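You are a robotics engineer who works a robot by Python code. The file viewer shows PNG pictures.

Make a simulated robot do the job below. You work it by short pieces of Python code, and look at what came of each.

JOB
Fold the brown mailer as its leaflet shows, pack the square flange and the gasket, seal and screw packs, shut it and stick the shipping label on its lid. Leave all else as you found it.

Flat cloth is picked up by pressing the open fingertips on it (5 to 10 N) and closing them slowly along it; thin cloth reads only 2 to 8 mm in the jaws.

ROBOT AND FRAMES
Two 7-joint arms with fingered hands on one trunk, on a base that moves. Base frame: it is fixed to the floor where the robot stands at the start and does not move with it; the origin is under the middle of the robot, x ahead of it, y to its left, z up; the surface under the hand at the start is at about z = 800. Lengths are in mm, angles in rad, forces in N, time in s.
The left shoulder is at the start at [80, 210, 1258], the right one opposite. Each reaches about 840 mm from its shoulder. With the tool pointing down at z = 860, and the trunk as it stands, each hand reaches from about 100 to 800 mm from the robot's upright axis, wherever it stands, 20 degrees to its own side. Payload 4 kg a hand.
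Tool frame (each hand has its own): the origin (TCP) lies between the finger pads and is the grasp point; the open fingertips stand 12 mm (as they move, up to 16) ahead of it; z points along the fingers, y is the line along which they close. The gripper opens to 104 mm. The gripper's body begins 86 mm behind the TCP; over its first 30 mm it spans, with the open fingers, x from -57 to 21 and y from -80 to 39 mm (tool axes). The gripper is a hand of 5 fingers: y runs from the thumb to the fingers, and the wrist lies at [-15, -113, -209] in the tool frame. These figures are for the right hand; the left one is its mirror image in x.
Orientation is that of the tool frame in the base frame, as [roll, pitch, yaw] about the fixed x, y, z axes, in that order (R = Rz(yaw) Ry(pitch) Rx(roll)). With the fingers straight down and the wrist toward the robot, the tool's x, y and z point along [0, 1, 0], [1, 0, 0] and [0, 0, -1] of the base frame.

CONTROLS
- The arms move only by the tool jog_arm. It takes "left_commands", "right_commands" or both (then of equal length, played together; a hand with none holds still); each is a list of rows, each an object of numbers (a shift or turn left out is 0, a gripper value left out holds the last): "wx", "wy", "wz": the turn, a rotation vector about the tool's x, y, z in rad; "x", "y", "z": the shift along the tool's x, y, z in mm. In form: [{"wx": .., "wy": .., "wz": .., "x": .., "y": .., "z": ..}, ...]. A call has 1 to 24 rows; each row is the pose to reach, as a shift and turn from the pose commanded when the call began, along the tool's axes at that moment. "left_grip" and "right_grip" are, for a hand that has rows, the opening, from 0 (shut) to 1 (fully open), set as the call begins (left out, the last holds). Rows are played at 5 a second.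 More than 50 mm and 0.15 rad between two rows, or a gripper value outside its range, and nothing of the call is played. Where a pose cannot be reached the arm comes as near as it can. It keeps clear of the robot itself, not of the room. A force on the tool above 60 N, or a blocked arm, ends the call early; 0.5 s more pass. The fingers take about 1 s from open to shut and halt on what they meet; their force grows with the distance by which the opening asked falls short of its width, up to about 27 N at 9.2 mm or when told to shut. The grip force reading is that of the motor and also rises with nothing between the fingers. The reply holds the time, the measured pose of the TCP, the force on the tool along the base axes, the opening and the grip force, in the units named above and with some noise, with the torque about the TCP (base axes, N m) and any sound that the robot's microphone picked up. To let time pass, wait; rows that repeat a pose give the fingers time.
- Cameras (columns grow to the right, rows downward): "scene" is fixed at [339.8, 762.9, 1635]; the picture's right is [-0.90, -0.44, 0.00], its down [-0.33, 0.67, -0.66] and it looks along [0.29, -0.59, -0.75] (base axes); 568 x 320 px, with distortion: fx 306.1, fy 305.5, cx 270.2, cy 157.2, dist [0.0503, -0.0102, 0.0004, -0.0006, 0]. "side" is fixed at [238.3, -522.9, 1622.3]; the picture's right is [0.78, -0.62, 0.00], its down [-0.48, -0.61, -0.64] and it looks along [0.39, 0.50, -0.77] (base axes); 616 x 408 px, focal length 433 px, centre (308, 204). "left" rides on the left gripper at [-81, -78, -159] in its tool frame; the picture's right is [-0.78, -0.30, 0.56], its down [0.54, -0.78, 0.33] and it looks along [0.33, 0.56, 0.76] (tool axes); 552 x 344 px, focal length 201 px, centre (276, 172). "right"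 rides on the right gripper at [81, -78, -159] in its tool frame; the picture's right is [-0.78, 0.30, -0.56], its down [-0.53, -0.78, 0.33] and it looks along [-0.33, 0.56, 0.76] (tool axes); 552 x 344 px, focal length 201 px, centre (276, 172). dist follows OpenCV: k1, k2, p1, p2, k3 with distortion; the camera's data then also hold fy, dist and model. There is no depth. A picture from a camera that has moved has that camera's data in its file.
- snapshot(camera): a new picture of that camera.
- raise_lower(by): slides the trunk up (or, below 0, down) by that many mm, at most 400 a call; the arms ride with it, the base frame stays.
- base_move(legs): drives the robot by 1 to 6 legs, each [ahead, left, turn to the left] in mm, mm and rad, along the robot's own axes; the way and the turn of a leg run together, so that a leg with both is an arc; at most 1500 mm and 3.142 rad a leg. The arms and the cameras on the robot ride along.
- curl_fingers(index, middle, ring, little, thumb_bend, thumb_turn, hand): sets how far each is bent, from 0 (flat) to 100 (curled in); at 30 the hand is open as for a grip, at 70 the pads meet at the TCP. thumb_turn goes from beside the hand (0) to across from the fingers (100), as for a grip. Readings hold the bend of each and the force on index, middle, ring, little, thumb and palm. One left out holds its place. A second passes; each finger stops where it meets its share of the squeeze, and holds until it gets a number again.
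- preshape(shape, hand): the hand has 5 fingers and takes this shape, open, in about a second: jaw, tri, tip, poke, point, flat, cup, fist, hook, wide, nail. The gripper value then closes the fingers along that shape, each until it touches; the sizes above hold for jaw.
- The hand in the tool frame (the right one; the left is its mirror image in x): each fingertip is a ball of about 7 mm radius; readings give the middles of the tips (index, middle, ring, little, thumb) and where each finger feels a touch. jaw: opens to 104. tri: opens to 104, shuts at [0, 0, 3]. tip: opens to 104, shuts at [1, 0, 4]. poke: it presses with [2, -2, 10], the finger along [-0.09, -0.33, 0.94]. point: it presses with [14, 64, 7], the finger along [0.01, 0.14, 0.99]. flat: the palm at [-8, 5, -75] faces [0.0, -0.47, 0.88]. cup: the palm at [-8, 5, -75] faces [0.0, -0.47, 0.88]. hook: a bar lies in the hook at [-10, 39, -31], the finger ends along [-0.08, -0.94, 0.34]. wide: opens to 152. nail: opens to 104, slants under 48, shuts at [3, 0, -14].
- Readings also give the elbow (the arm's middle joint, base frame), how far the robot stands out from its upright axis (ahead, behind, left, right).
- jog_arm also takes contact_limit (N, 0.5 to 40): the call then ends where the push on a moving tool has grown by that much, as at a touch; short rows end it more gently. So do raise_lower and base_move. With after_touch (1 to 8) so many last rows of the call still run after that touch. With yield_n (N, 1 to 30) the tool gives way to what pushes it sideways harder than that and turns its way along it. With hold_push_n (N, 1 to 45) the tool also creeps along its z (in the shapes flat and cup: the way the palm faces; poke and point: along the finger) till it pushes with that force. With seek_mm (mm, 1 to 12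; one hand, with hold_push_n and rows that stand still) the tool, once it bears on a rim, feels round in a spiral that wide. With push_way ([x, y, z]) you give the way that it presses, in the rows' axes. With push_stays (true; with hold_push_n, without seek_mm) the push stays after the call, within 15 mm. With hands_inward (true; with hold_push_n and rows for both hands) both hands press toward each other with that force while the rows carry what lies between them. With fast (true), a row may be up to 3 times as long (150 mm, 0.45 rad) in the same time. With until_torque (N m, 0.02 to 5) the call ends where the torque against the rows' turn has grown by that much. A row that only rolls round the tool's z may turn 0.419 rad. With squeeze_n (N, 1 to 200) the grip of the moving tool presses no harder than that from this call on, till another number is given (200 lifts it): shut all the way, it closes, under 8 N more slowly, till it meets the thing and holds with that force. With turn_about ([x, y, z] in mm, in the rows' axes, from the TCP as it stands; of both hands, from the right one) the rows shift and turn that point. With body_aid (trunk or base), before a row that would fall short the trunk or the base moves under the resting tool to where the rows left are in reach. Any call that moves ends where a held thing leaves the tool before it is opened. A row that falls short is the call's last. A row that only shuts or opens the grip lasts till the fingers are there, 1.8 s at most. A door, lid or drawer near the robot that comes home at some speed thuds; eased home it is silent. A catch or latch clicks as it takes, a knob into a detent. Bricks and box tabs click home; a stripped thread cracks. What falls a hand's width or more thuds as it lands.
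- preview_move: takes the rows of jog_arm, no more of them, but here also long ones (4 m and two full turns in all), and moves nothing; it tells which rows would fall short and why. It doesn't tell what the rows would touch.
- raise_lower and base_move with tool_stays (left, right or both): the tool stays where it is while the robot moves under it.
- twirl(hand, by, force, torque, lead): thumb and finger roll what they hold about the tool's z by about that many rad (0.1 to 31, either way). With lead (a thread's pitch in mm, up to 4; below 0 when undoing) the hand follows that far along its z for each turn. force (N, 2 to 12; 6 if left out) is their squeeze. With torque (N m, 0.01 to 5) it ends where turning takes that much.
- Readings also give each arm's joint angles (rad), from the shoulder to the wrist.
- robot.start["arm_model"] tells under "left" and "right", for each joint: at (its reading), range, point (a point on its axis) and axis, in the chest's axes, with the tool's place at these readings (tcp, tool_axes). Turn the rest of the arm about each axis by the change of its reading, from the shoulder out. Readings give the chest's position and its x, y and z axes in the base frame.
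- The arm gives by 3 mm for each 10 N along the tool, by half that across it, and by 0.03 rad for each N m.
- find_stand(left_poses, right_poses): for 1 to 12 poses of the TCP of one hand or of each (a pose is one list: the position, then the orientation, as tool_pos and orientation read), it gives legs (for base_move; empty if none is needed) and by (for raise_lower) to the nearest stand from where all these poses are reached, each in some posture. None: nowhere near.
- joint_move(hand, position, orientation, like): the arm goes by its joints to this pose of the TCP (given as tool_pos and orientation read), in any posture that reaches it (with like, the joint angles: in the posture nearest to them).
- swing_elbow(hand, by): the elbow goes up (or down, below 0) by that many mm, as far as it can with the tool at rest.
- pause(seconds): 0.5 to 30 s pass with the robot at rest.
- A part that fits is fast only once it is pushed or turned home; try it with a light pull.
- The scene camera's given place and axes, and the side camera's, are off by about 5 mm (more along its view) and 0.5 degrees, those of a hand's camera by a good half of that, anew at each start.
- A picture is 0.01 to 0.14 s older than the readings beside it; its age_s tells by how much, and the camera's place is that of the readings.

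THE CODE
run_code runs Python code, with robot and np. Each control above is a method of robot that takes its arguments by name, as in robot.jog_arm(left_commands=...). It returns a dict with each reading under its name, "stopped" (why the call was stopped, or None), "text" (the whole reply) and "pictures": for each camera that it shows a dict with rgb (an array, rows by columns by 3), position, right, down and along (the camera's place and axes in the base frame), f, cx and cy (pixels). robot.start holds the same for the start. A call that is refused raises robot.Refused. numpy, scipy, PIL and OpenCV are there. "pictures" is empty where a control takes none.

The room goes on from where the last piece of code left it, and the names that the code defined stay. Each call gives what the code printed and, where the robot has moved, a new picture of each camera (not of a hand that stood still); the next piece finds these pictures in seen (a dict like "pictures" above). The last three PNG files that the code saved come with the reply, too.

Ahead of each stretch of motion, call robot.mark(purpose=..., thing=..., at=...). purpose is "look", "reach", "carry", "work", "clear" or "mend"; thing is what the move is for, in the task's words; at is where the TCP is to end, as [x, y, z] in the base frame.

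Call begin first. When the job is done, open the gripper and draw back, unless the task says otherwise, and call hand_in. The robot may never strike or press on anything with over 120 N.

Request:
begin()

```text
The code runs in /workdir/runs/start0.
time_s: 0.0
left_tool_pos: [477.8, 473.1, 1066.3]
left_orientation: [-3.14, 0.002, 1.57]
left_force: [-0.4, -0.4, 0.1]
left_torque: [0.0, -0.01, -0.02]
left_grip_width: 103.8
left_grip_force: 0.1
left_shape: jaw
left_bend: [30.0, 30.0, 30.0, 30.0, 30.0, 97.0]
left_finger forces: [0.0, 0.0, 0.1, 0.0, 0.0, 0.1]
left_fingertips: [[-6.7, 57.9, 2.6], [10.7, 59.1, 3.6], [28.1, 60.3, -0.3], [42.7, 56.9, -19.0], [0.5, -59.3, 2.6]]
left_joint angles: [1.03, 0.867, -0.358, 1.569, 0.696, -1.772, -0.354]
left_elbow: [186.8, 399.0, 1050.0]
right_tool_pos: [473.5, -352.8, 1010.7]
right_orientation: [-3.138, -0.001, 1.57]
right_force: [0.9, -0.1, -0.2]
right_torque: [0.0, -0.03, -0.02]
right_grip_width: 103.7
right_grip_force: 0.1
right_shape: jaw
right_bend: [30.0, 30.0, 30.0, 30.0, 30.0, 97.0]
right_finger forces: [0.0, 0.0, 0.1, 0.1, 0.1, 0.0]
right_fingertips: [[5.7, 58.2, 3.9], [-10.7, 59.0, 4.0], [-28.1, 58.6, -0.1], [-42.5, 56.7, -18.9], [0.2, -59.2, 2.0]]
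right_joint angles: [0.312, 0.529, 0.258, 1.876, 0.211, -1.829, -0.461]
right_elbow: [211.6, -247.8, 988.6]
trunk travel left (down, up): [-633.0, 207.0]
robot x, y, heading: [0.6, 0.1, -0.0]
stands out: [554.0, 270.0, 536.0, 416.0]
chest position: [3.0, 1.2, 1257.9]
chest axes: [[1.0, 0.0, -0.0023], [0.0, 1.0, -0.0006], [0.0023, 0.0006, 1.0]]
at 0 s; pictures: scene, right, left, side
```

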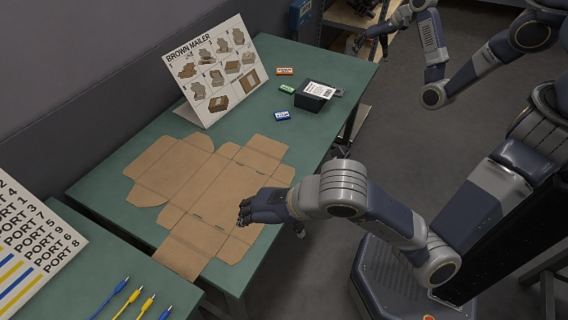

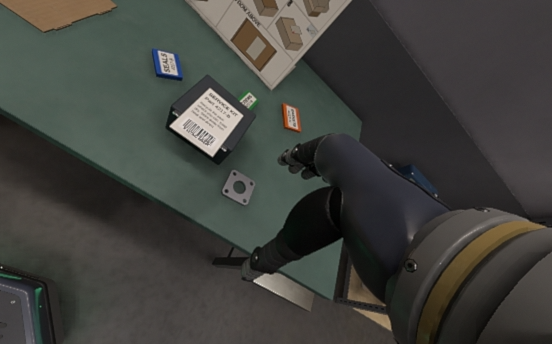

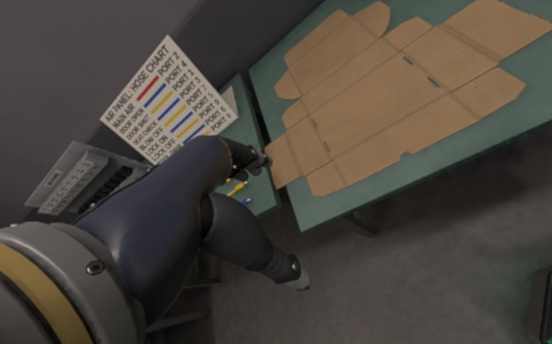

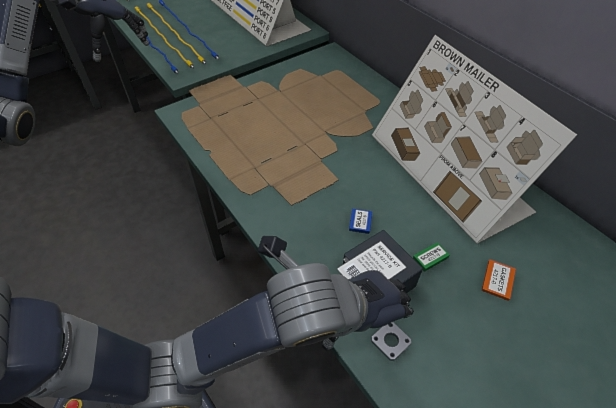

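```python
import numpy as np, cv2
from PIL import Image
P=robot.start['pictures']
for k,v in P.items():
    print(k,{kk:(vv if kk!='rgb' else vv.shape) for kk,vv in v.items()})
print([k for k in robot.start.keys()])
print(robot.start['arm_model'])
def crop(img,box,s,name):
    x0,y0,x1,y1=box
    im=Image.fromarray(np.asarray(img).astype(np.uint8)).crop(box).resize((int((x1-x0)*s),int((y1-y0)*s)),Image.LANCZOS)
    im.save(name)
crop(P['side']['rgb'],(360,20,590,250),5,'a.png')
crop(P['scene']['rgb'],(150,5,280,135),8,'b.png')
crop(P['side']['rgb'],(160,50,400,220),5,'c.png')
```

```text
scene {'position': array([ 339.8,  762.9, 1635. ]), 'right': array([-0.897, -0.442,  0.   ]), 'down': array([-0.3313,  0.6723, -0.662 ]), 'along': array([ 0.2926, -0.5938, -0.7495]), 'f': 306.1, 'cx': 270.2, 'cy': 157.2, 'fy': 305.5, 'dist': array([ 0.0503, -0.0102,  0.0004, -0.0006,  0.    ]), 'model': 'radial', 'age_s': 0.112, 'rgb': (320, 568, 3)}
right {'position': array([ 395.8, -273. , 1170.1]), 'right': array([ 0.2956, -0.7755,  0.5578]), 'down': array([-0.7776, -0.5345, -0.3311]), 'along': array([ 0.5549, -0.3359, -0.7611]), 'f': 200.8, 'cx': 276.0, 'cy': 172.0, 'age_s': 0.112, 'rgb': (344, 552, 3)}
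left {'position': array([ 398.5,  393.5, 1227.4]), 'right': array([-0.2958, -0.7777, -0.5547]), 'down': array([-0.7776,  0.5333, -0.3331]), 'along': array([ 0.5549,  0.3328, -0.7625]), 'f': 200.8, 'cx': 276.0, 'cy': 172.0, 'age_s': 0.114, 'rgb': (344, 552, 3)}
side {'position': array([ 238.3, -522.9, 1622.3]), 'right': array([ 0.7843, -0.6204,  0.    ]), 'down': array([-0.4786, -0.6051, -0.6363]), 'along': array([ 0.3947,  0.499 , -0.7715]), 'f': 432.6, 'cx': 308.0, 'cy': 204.0, 'age_s': 0.115, 'rgb': (408, 616, 3)}
['stopped', 'text', 'time_s', 'left_tool_pos', 'left_orientation', 'left_force', 'left_torque', 'left_grip_width', 'left_grip_force', 'left_shape', 'left_bend', 'left_finger forces', 'left_fingertips', 'left_joint angles', 'left_elbow', 'right_tool_pos', 'right_orientation', 'right_force', 'right_torque', 'right_grip_width', 'right_grip_force', 'right_shape', 'right_bend', 'right_finger forces', 'right_fingertips', 'right_joint angles', 'right_elbow', 'trunk travel left (down, up)', 'robot x, y, heading', 'stands out', 'chest position', 'chest axes', 'pictures', 'arm_model']
{'left': {'at': [1.03062, 0.86795, -0.35832, 1.5687, 0.69551, -1.77186, -0.3543], 'range': [[-1.8675, 1.8675], [-1.15192, 2.16421], [-2.56563, 2.56563], [0.03491, 2.56563], [-2.86234, 2.86234], [-2.00713, 2.00713], [-3.00197, 3.00197]], 'point': [[76.9, 209.3, 70.4], [77.1, 209.3, 0.4], [112.5, 268.2, -57.7], [183.0, 398.9, -207.5], [233.9, 418.5, -125.9], [358.6, 487.8, 19.9], [400.9, 487.7, -35.8]], 'axis': [[-0.0023, -0.0006, 1.0], [0.8576, -0.5143, 0.0017], [-0.3939, -0.6547, 0.6451], [0.6871, -0.6759, -0.2664], [-0.6113, -0.3397, -0.7148], [0.2758, -0.938, 0.2098], [-0.6048, 0.0003, 0.7964]], 'slides': [False, False, False, False, False, False, False], 'tcp': [472.8, 472.7, -188.9],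 'tool_axes': [[0.0005, 1.0, 0.0], [1.0, -0.0005, 0.0038], [0.0038, 0.0, -1.0]]}, 'right': {'at': [0.31172, 0.52971, 0.25901, 1.87623, 0.21118, -1.82858, -0.46007], 'range': [[-1.8675, 1.8675], [-1.15192, 2.16421], [-2.56563, 2.56563], [0.03491, 2.56563], [-2.86234, 2.86234], [-2.00713, 2.00713], [-3.00197, 3.00197]], 'point': [[76.9, -210.7, 70.2], [77.1, -210.7, 0.2], [120.5, -224.6, -77.4], [207.7, -247.0, -268.2], [245.6, -282.4, -185.0], [354.9, -370.2, -36.8], [397.3, -370.1, -92.6]], 'axis': [[0.0023, 0.0006, -1.0], [-0.3067, -0.9518, -0.0012], [0.4829, -0.1545, -0.862], [-0.5066, -0.8522, -0.1311], [0.536, -0.4304, 0.7263], [-0.3537, -0.8956, -0.2696], [0.6046, 0.001, -0.7965]], 'slides': [False, False, False, False, False, False, False], 'tcp': [469.1, -354.9, -245.6], 'tool_axes': [[0.0001, 1.0, 0.0014], [1.0, -0.0001, 0.0035], [0.0035, 0.0014, -1.0]]}}
at 0 s; pictures: a.png, b.png, c.png
```

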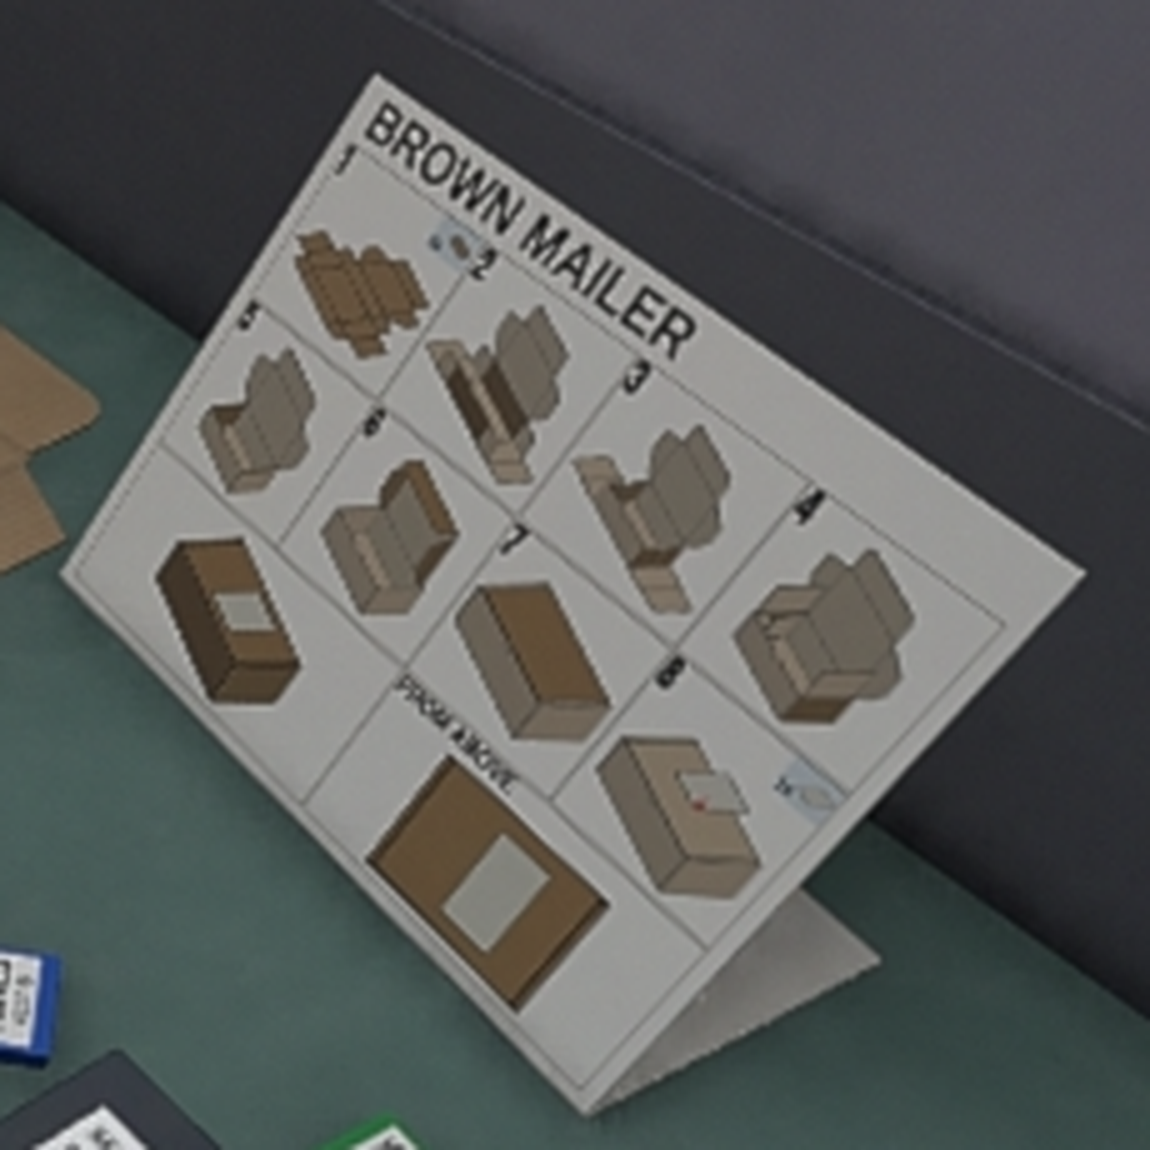

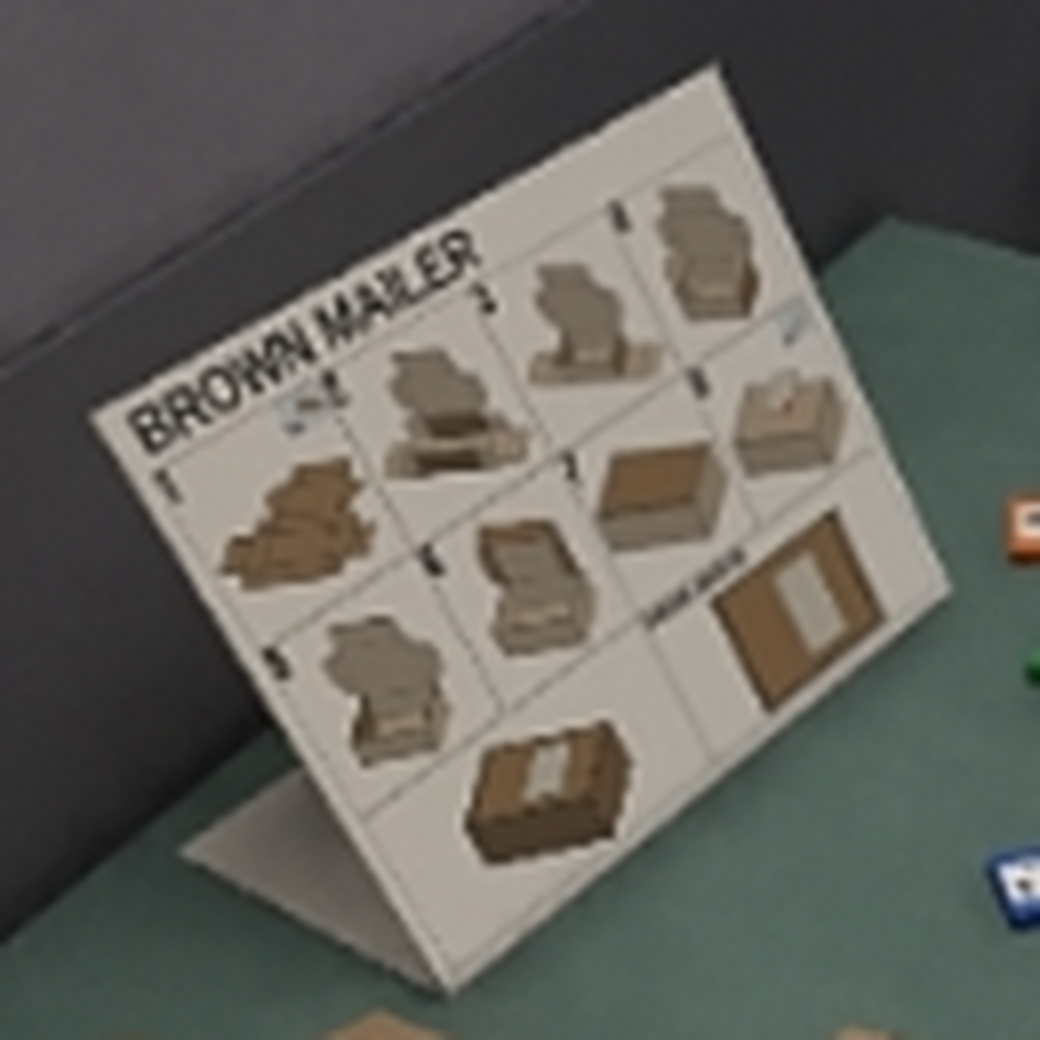

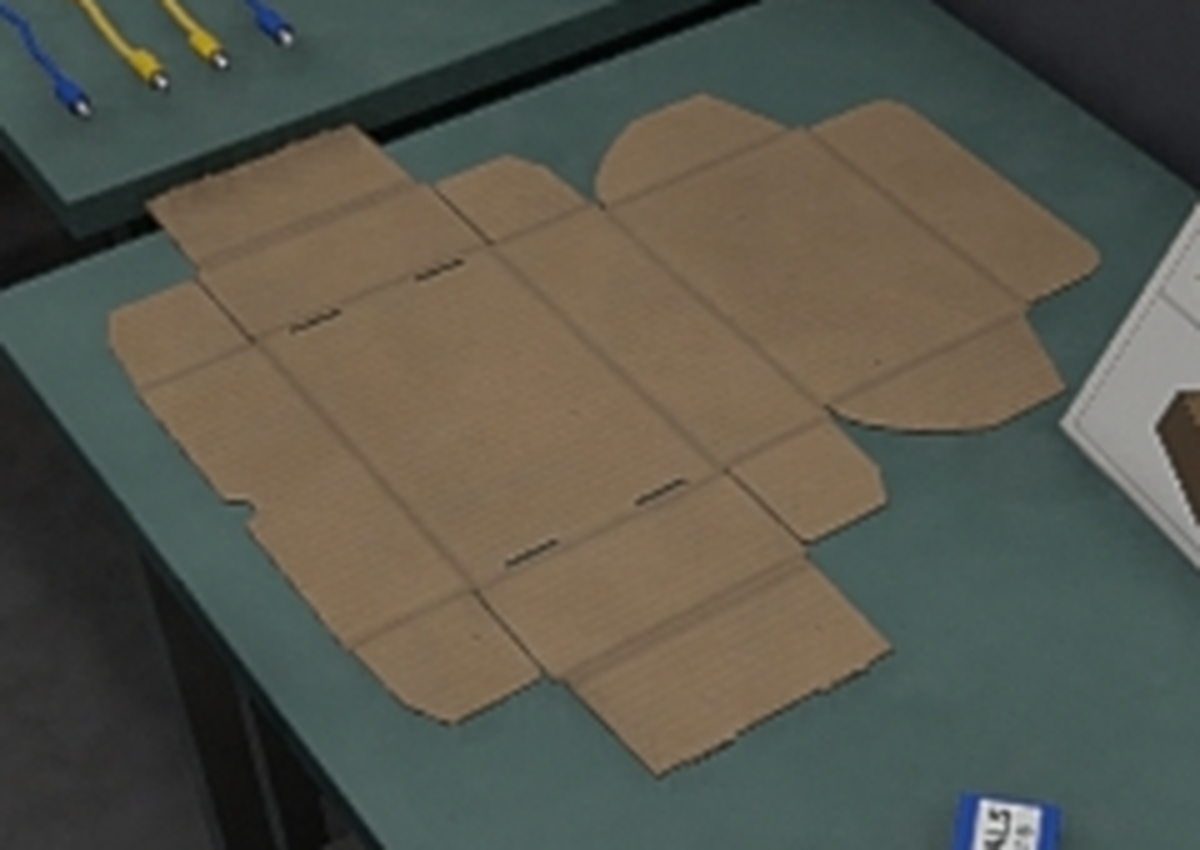

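```python
def snap(cam,n=1):
    ims=[]
    for i in range(n):
        r=robot.snapshot(camera=cam)
        p=r['pictures'][cam]
        ims.append(p['rgb'].astype(np.float32))
    p=dict(p); p['rgb']=np.mean(ims,0)
    return p
def proj(p,X):
    X=np.asarray(X,float); d=X-np.asarray(p['position'])
    x=d@p['right']; y=d@p['down']; z=d@p['along']
    x=x/z;y=y/z
    if 'dist' in p and p['dist'] is not None:
        k1,k2,p1,p2,k3=p['dist']; r2=x*x+y*y
        f=1+k1*r2+k2*r2*r2+k3*r2**3
        x,y=x*f+2*p1*x*y+p2*(r2+2*x*x), y*f+p1*(r2+2*y*y)+2*p2*x*y
    return np.stack([p['cx']+p['f']*x,p['cy']+p.get('fy',p['f'])*y],-1)
def ray(p,uv):
    u,v=uv
    x=(u-p['cx'])/p['f']; y=(v-p['cy'])/p.get('fy',p['f'])
    if 'dist' in p and p['dist'] is not None:
        x,y=cv2.undistortPoints(np.array([[[x,y]]],float),np.eye(3),np.array(p['dist'],float))[0,0]
    d=x*np.asarray(p['right'])+y*np.asarray(p['down'])+np.asarray(p['along'])
    return d/np.linalg.norm(d)
def onz(p,uv,z):
    d=ray(p,uv); o=np.asarray(p['position']); return o+d*(z-o[2])/d[2]
def tri(obs):
    A=np.zeros((3,3));b=np.zeros(3)
    for p,uv in obs:
        d=ray(p,uv);M=np.eye(3)-np.outer(d,d);A+=M;b+=M@np.asarray(p['position'])
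    X=np.linalg.solve(A,b)
    return X,[float(np.linalg.norm(proj(p,X)-uv)) for p,uv in obs]
def ortho(p,z,xr,yr,s=2,grid=50):
    # picture up = +x, picture left = +y
    xs=np.arange(xr[1],xr[0],-1/s); ys=np.arange(yr[1],yr[0],-1/s)
    Y,X=np.meshgrid(ys,xs)
    uv=proj(p,np.stack([X,Y,np.full_like(X,z)],-1)).astype(np.float32)
    im=cv2.remap(np.asarray(p['rgb'],np.float32),uv[...,0],uv[...,1],cv2.INTER_CUBIC)
    im=np.clip(im*1.35,0,255).astype(np.uint8).copy()
    if grid:
        for gx in range(int(np.ceil(xr[0]/grid)*grid),int(xr[1])+1,grid):
            r=int((xr[1]-gx)*s); cv2.putText(im,str(gx),(0,r-2),0,0.4,(255,255,0),1)
            for gy in range(int(np.ceil(yr[0]/grid)*grid),int(yr[1])+1,grid):
                c=int((yr[1]-gy)*s); cv2.drawMarker(im,(c,r),(0,255,255),0,5,1)
        for gy in range(int(np.ceil(yr[0]/grid)*grid),int(yr[1])+1,grid):
            c=int((yr[1]-gy)*s); cv2.putText(im,str(gy),(c-10,10),0,0.4,(255,255,0),1)
    return im
def save(im,name): Image.fromarray(np.clip(im,0,255).astype(np.uint8)).save(name)
S0={c:snap(c,8) for c in ['scene','side','left','right']}
print(robot.snapshot(camera='side')['time_s'])
save(ortho(S0['side'],800,(350,950),(-50,650),1.8),'a.png')
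save(ortho(S0['scene'],800,(350,950),(-50,650),1.8),'b.png')
save(ortho(S0['left'],800,(350,950),(-50,650),1.8),'c.png')
```

```text
Traceback (most recent call last):
  File "code2", line 51, in <module>
    print(robot.snapshot(camera='side')['time_s'])
          ~~~~~~~~~~~~~~~~~~~~~~~~~~~~~^^^^^^^^^^
KeyError: 'time_s'
at 0 s; pictures: none, as the robot has not moved
```

```python
save(ortho(S0['side'],800,(350,950),(-50,650),1.8),'a.png')
save(ortho(S0['scene'],800,(350,950),(-50,650),1.8),'b.png')
save(ortho(S0['left'],800,(350,950),(-50,650),1.8),'c.png')
```

```text
at 0 s; pictures: a.png, b.png, c.png
```

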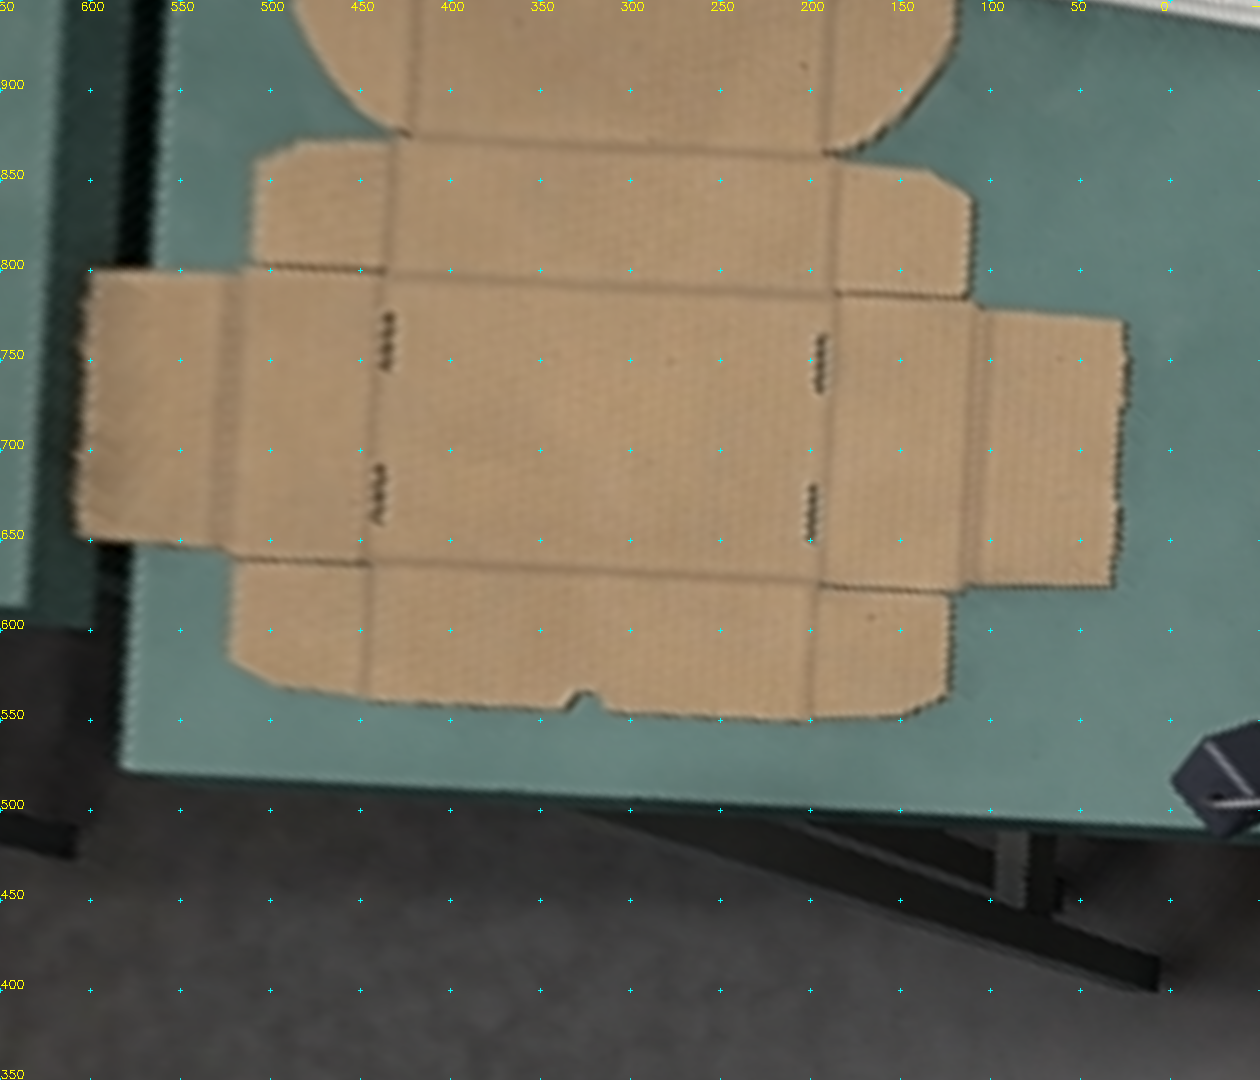

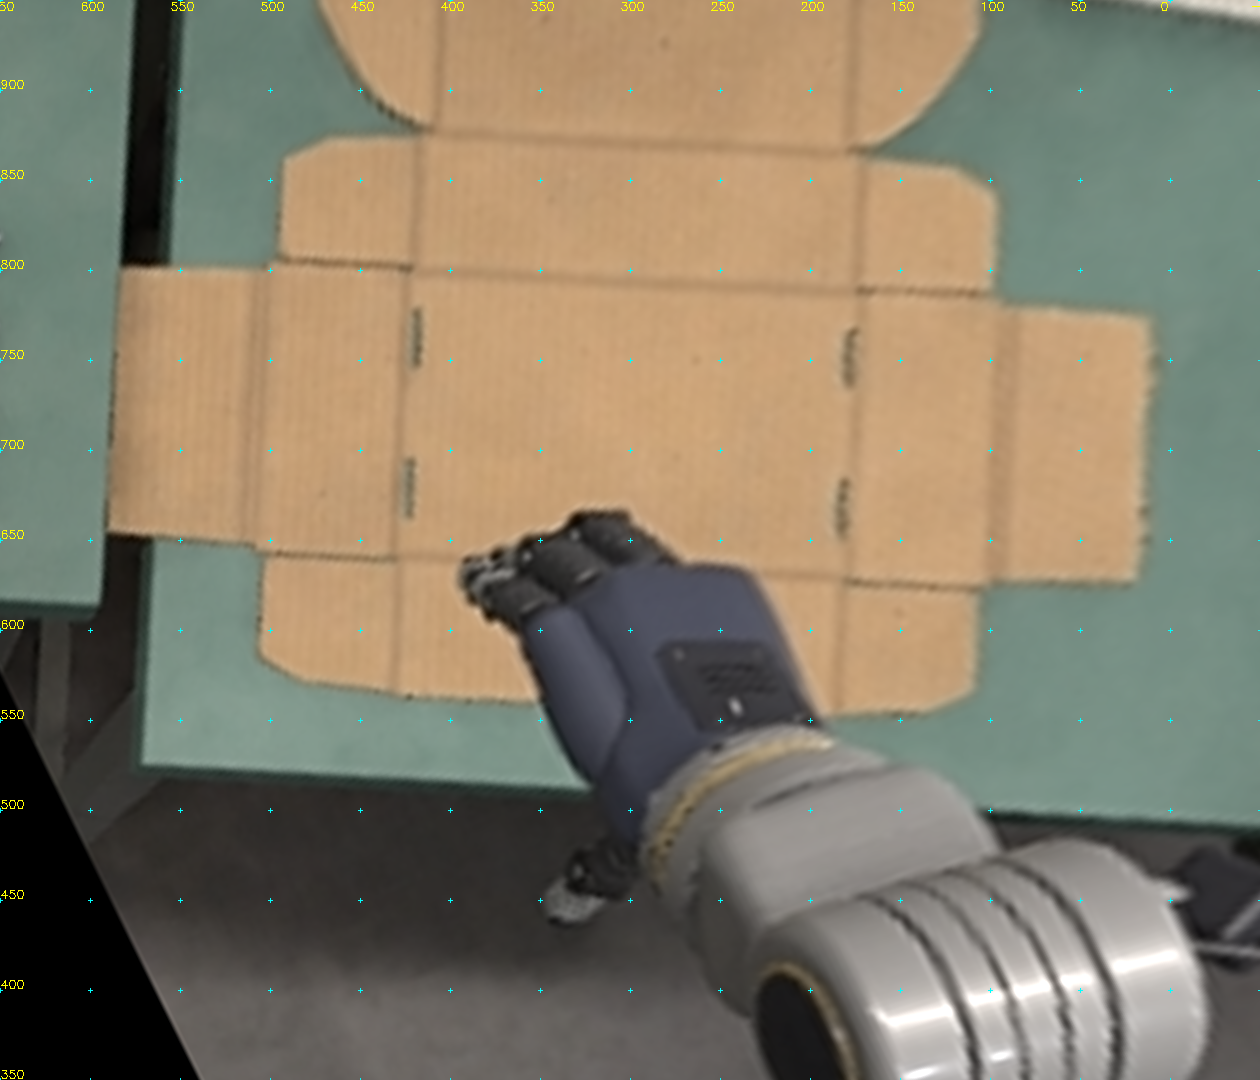

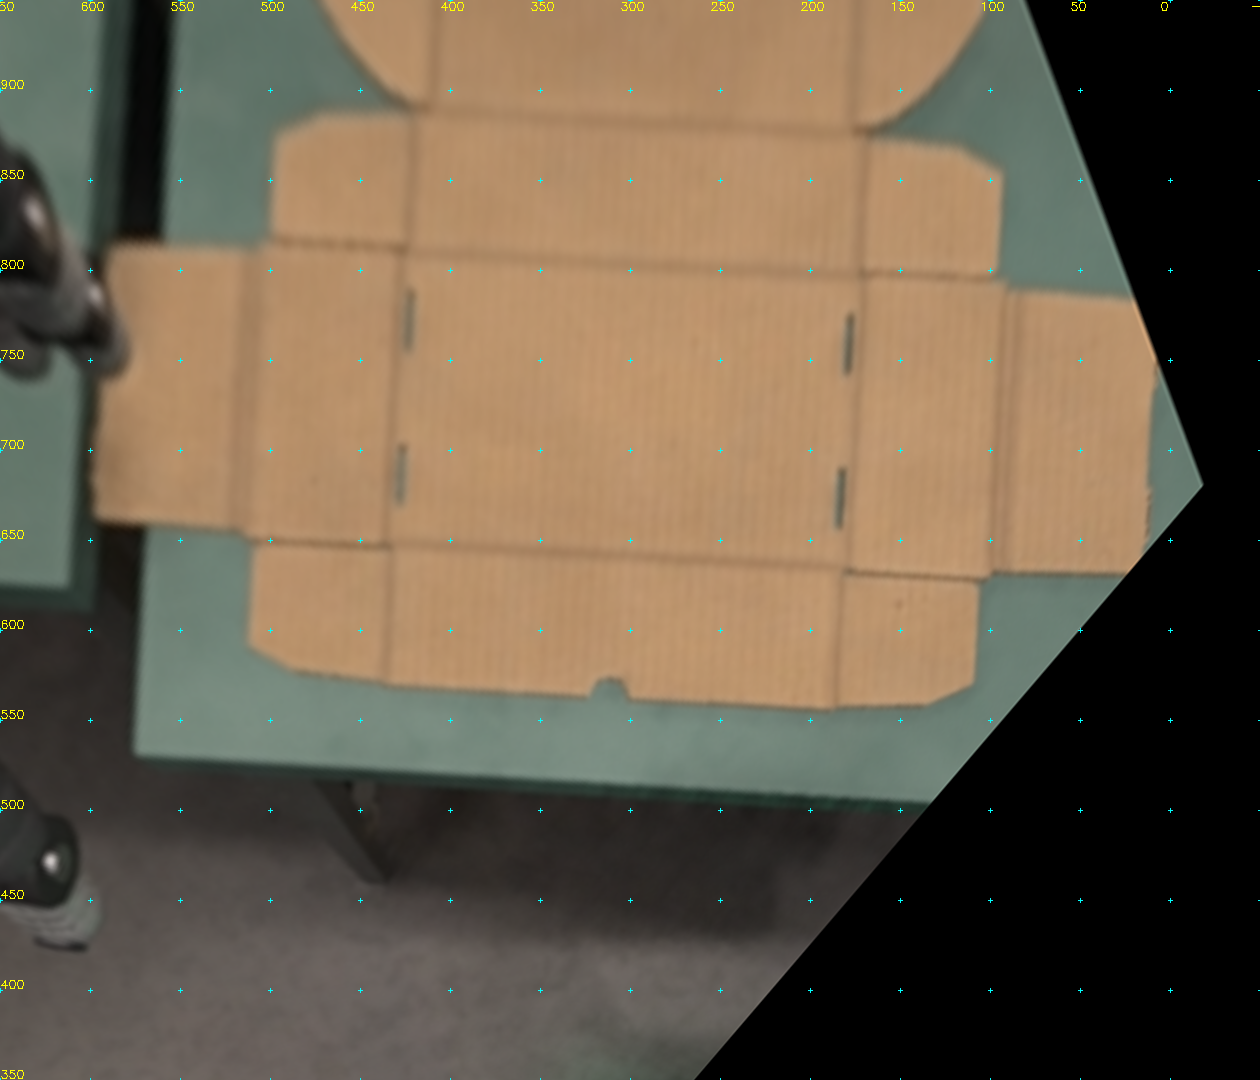

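```python
def warp(img,src,W,H):
    M=cv2.getPerspectiveTransform(np.float32(src),np.float32([[0,0],[W,0],[W,H],[0,H]]))
    return cv2.warpPerspective(np.asarray(img,np.float32),M,(W,H),flags=cv2.INTER_LANCZOS4)
src=np.array([[375,72],[1086,572],[588,1115],[60,575]])/5+[360,20]-0.5
im=warp(S0['side']['rgb'],src,1600,1200)
im2=im+1.0*(im-cv2.GaussianBlur(im,(0,0),7))
save(im2*1.5,'a.png')
save(ortho(S0['side'],808,(400,1200),(-500,700),1.2),'b.png')
save(ortho(S0['scene'],808,(400,1200),(-500,700),1.2),'c.png')
```

```text
at 0 s; pictures: a.png, b.png, c.png
```

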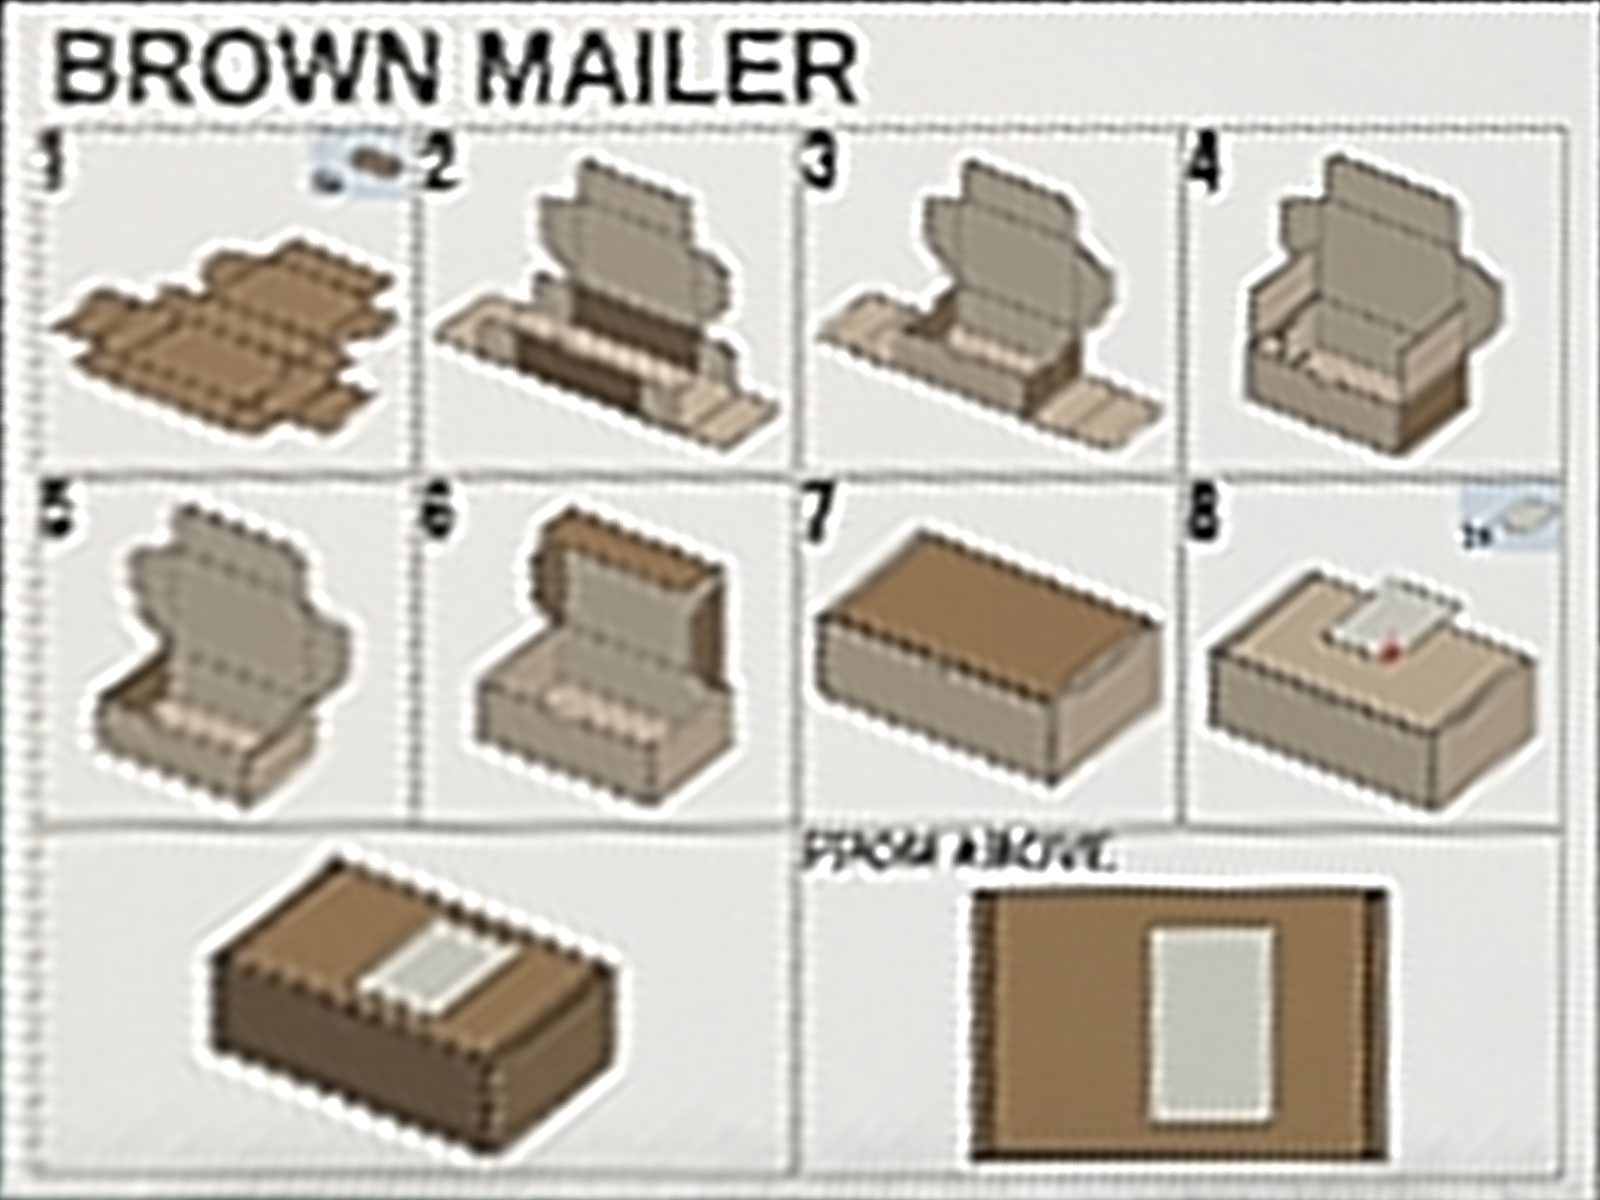

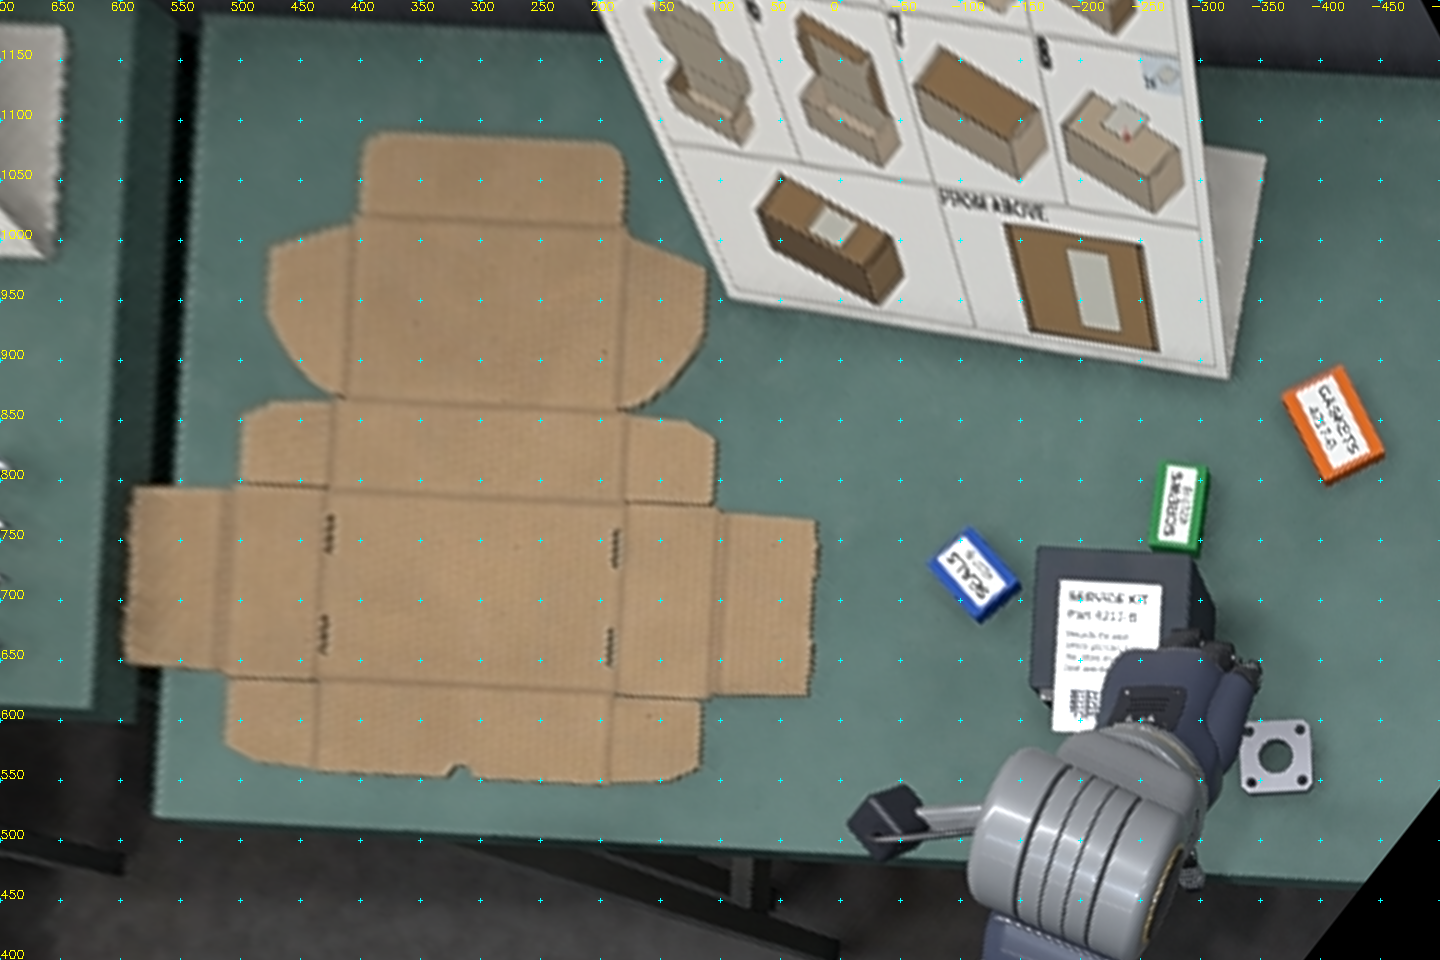

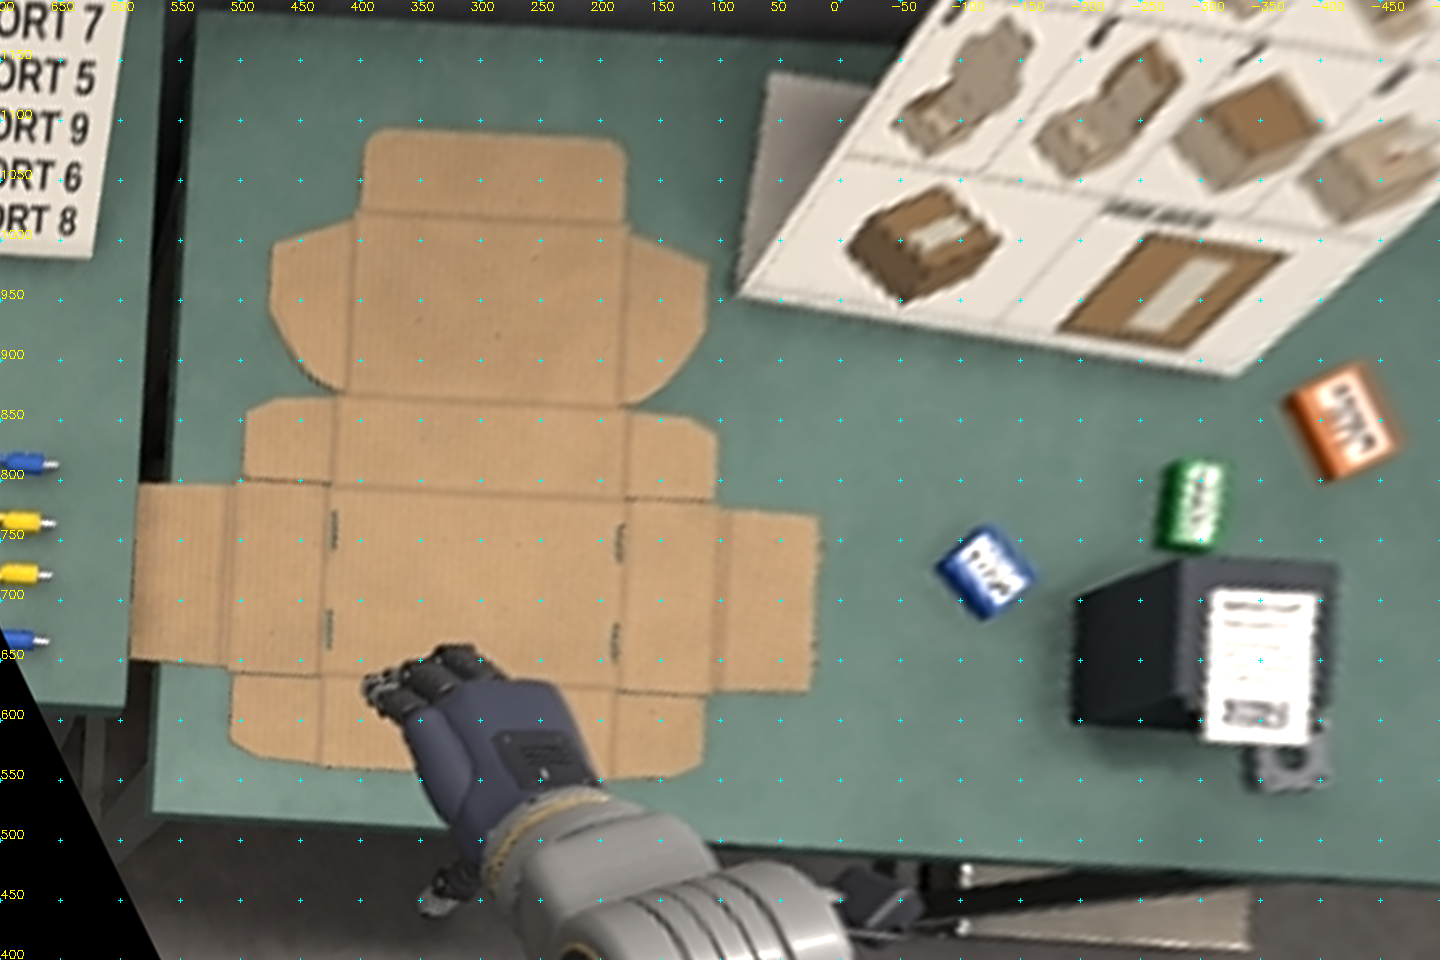

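```python
def cropf(p,box,s,name,gain=1.4):
    img=p['rgb'] if isinstance(p,dict) else p
    x0,y0,x1,y1=[int(b) for b in box]
    im=cv2.resize(np.asarray(img,np.float32)[y0:y1,x0:x1],None,fx=s,fy=s,interpolation=cv2.INTER_CUBIC)
    save(im*gain,name)
cropf(S0['right'],(130,30,400,300),4.5,'a.png',1.8)
cropf(S0['left'],(170,60,400,310),4.5,'b.png',1.8)
cropf(S0['scene'],(0,0,568,320),2.7,'c.png',1.6)
```

```text
at 0 s; pictures: a.png, b.png, c.png
```

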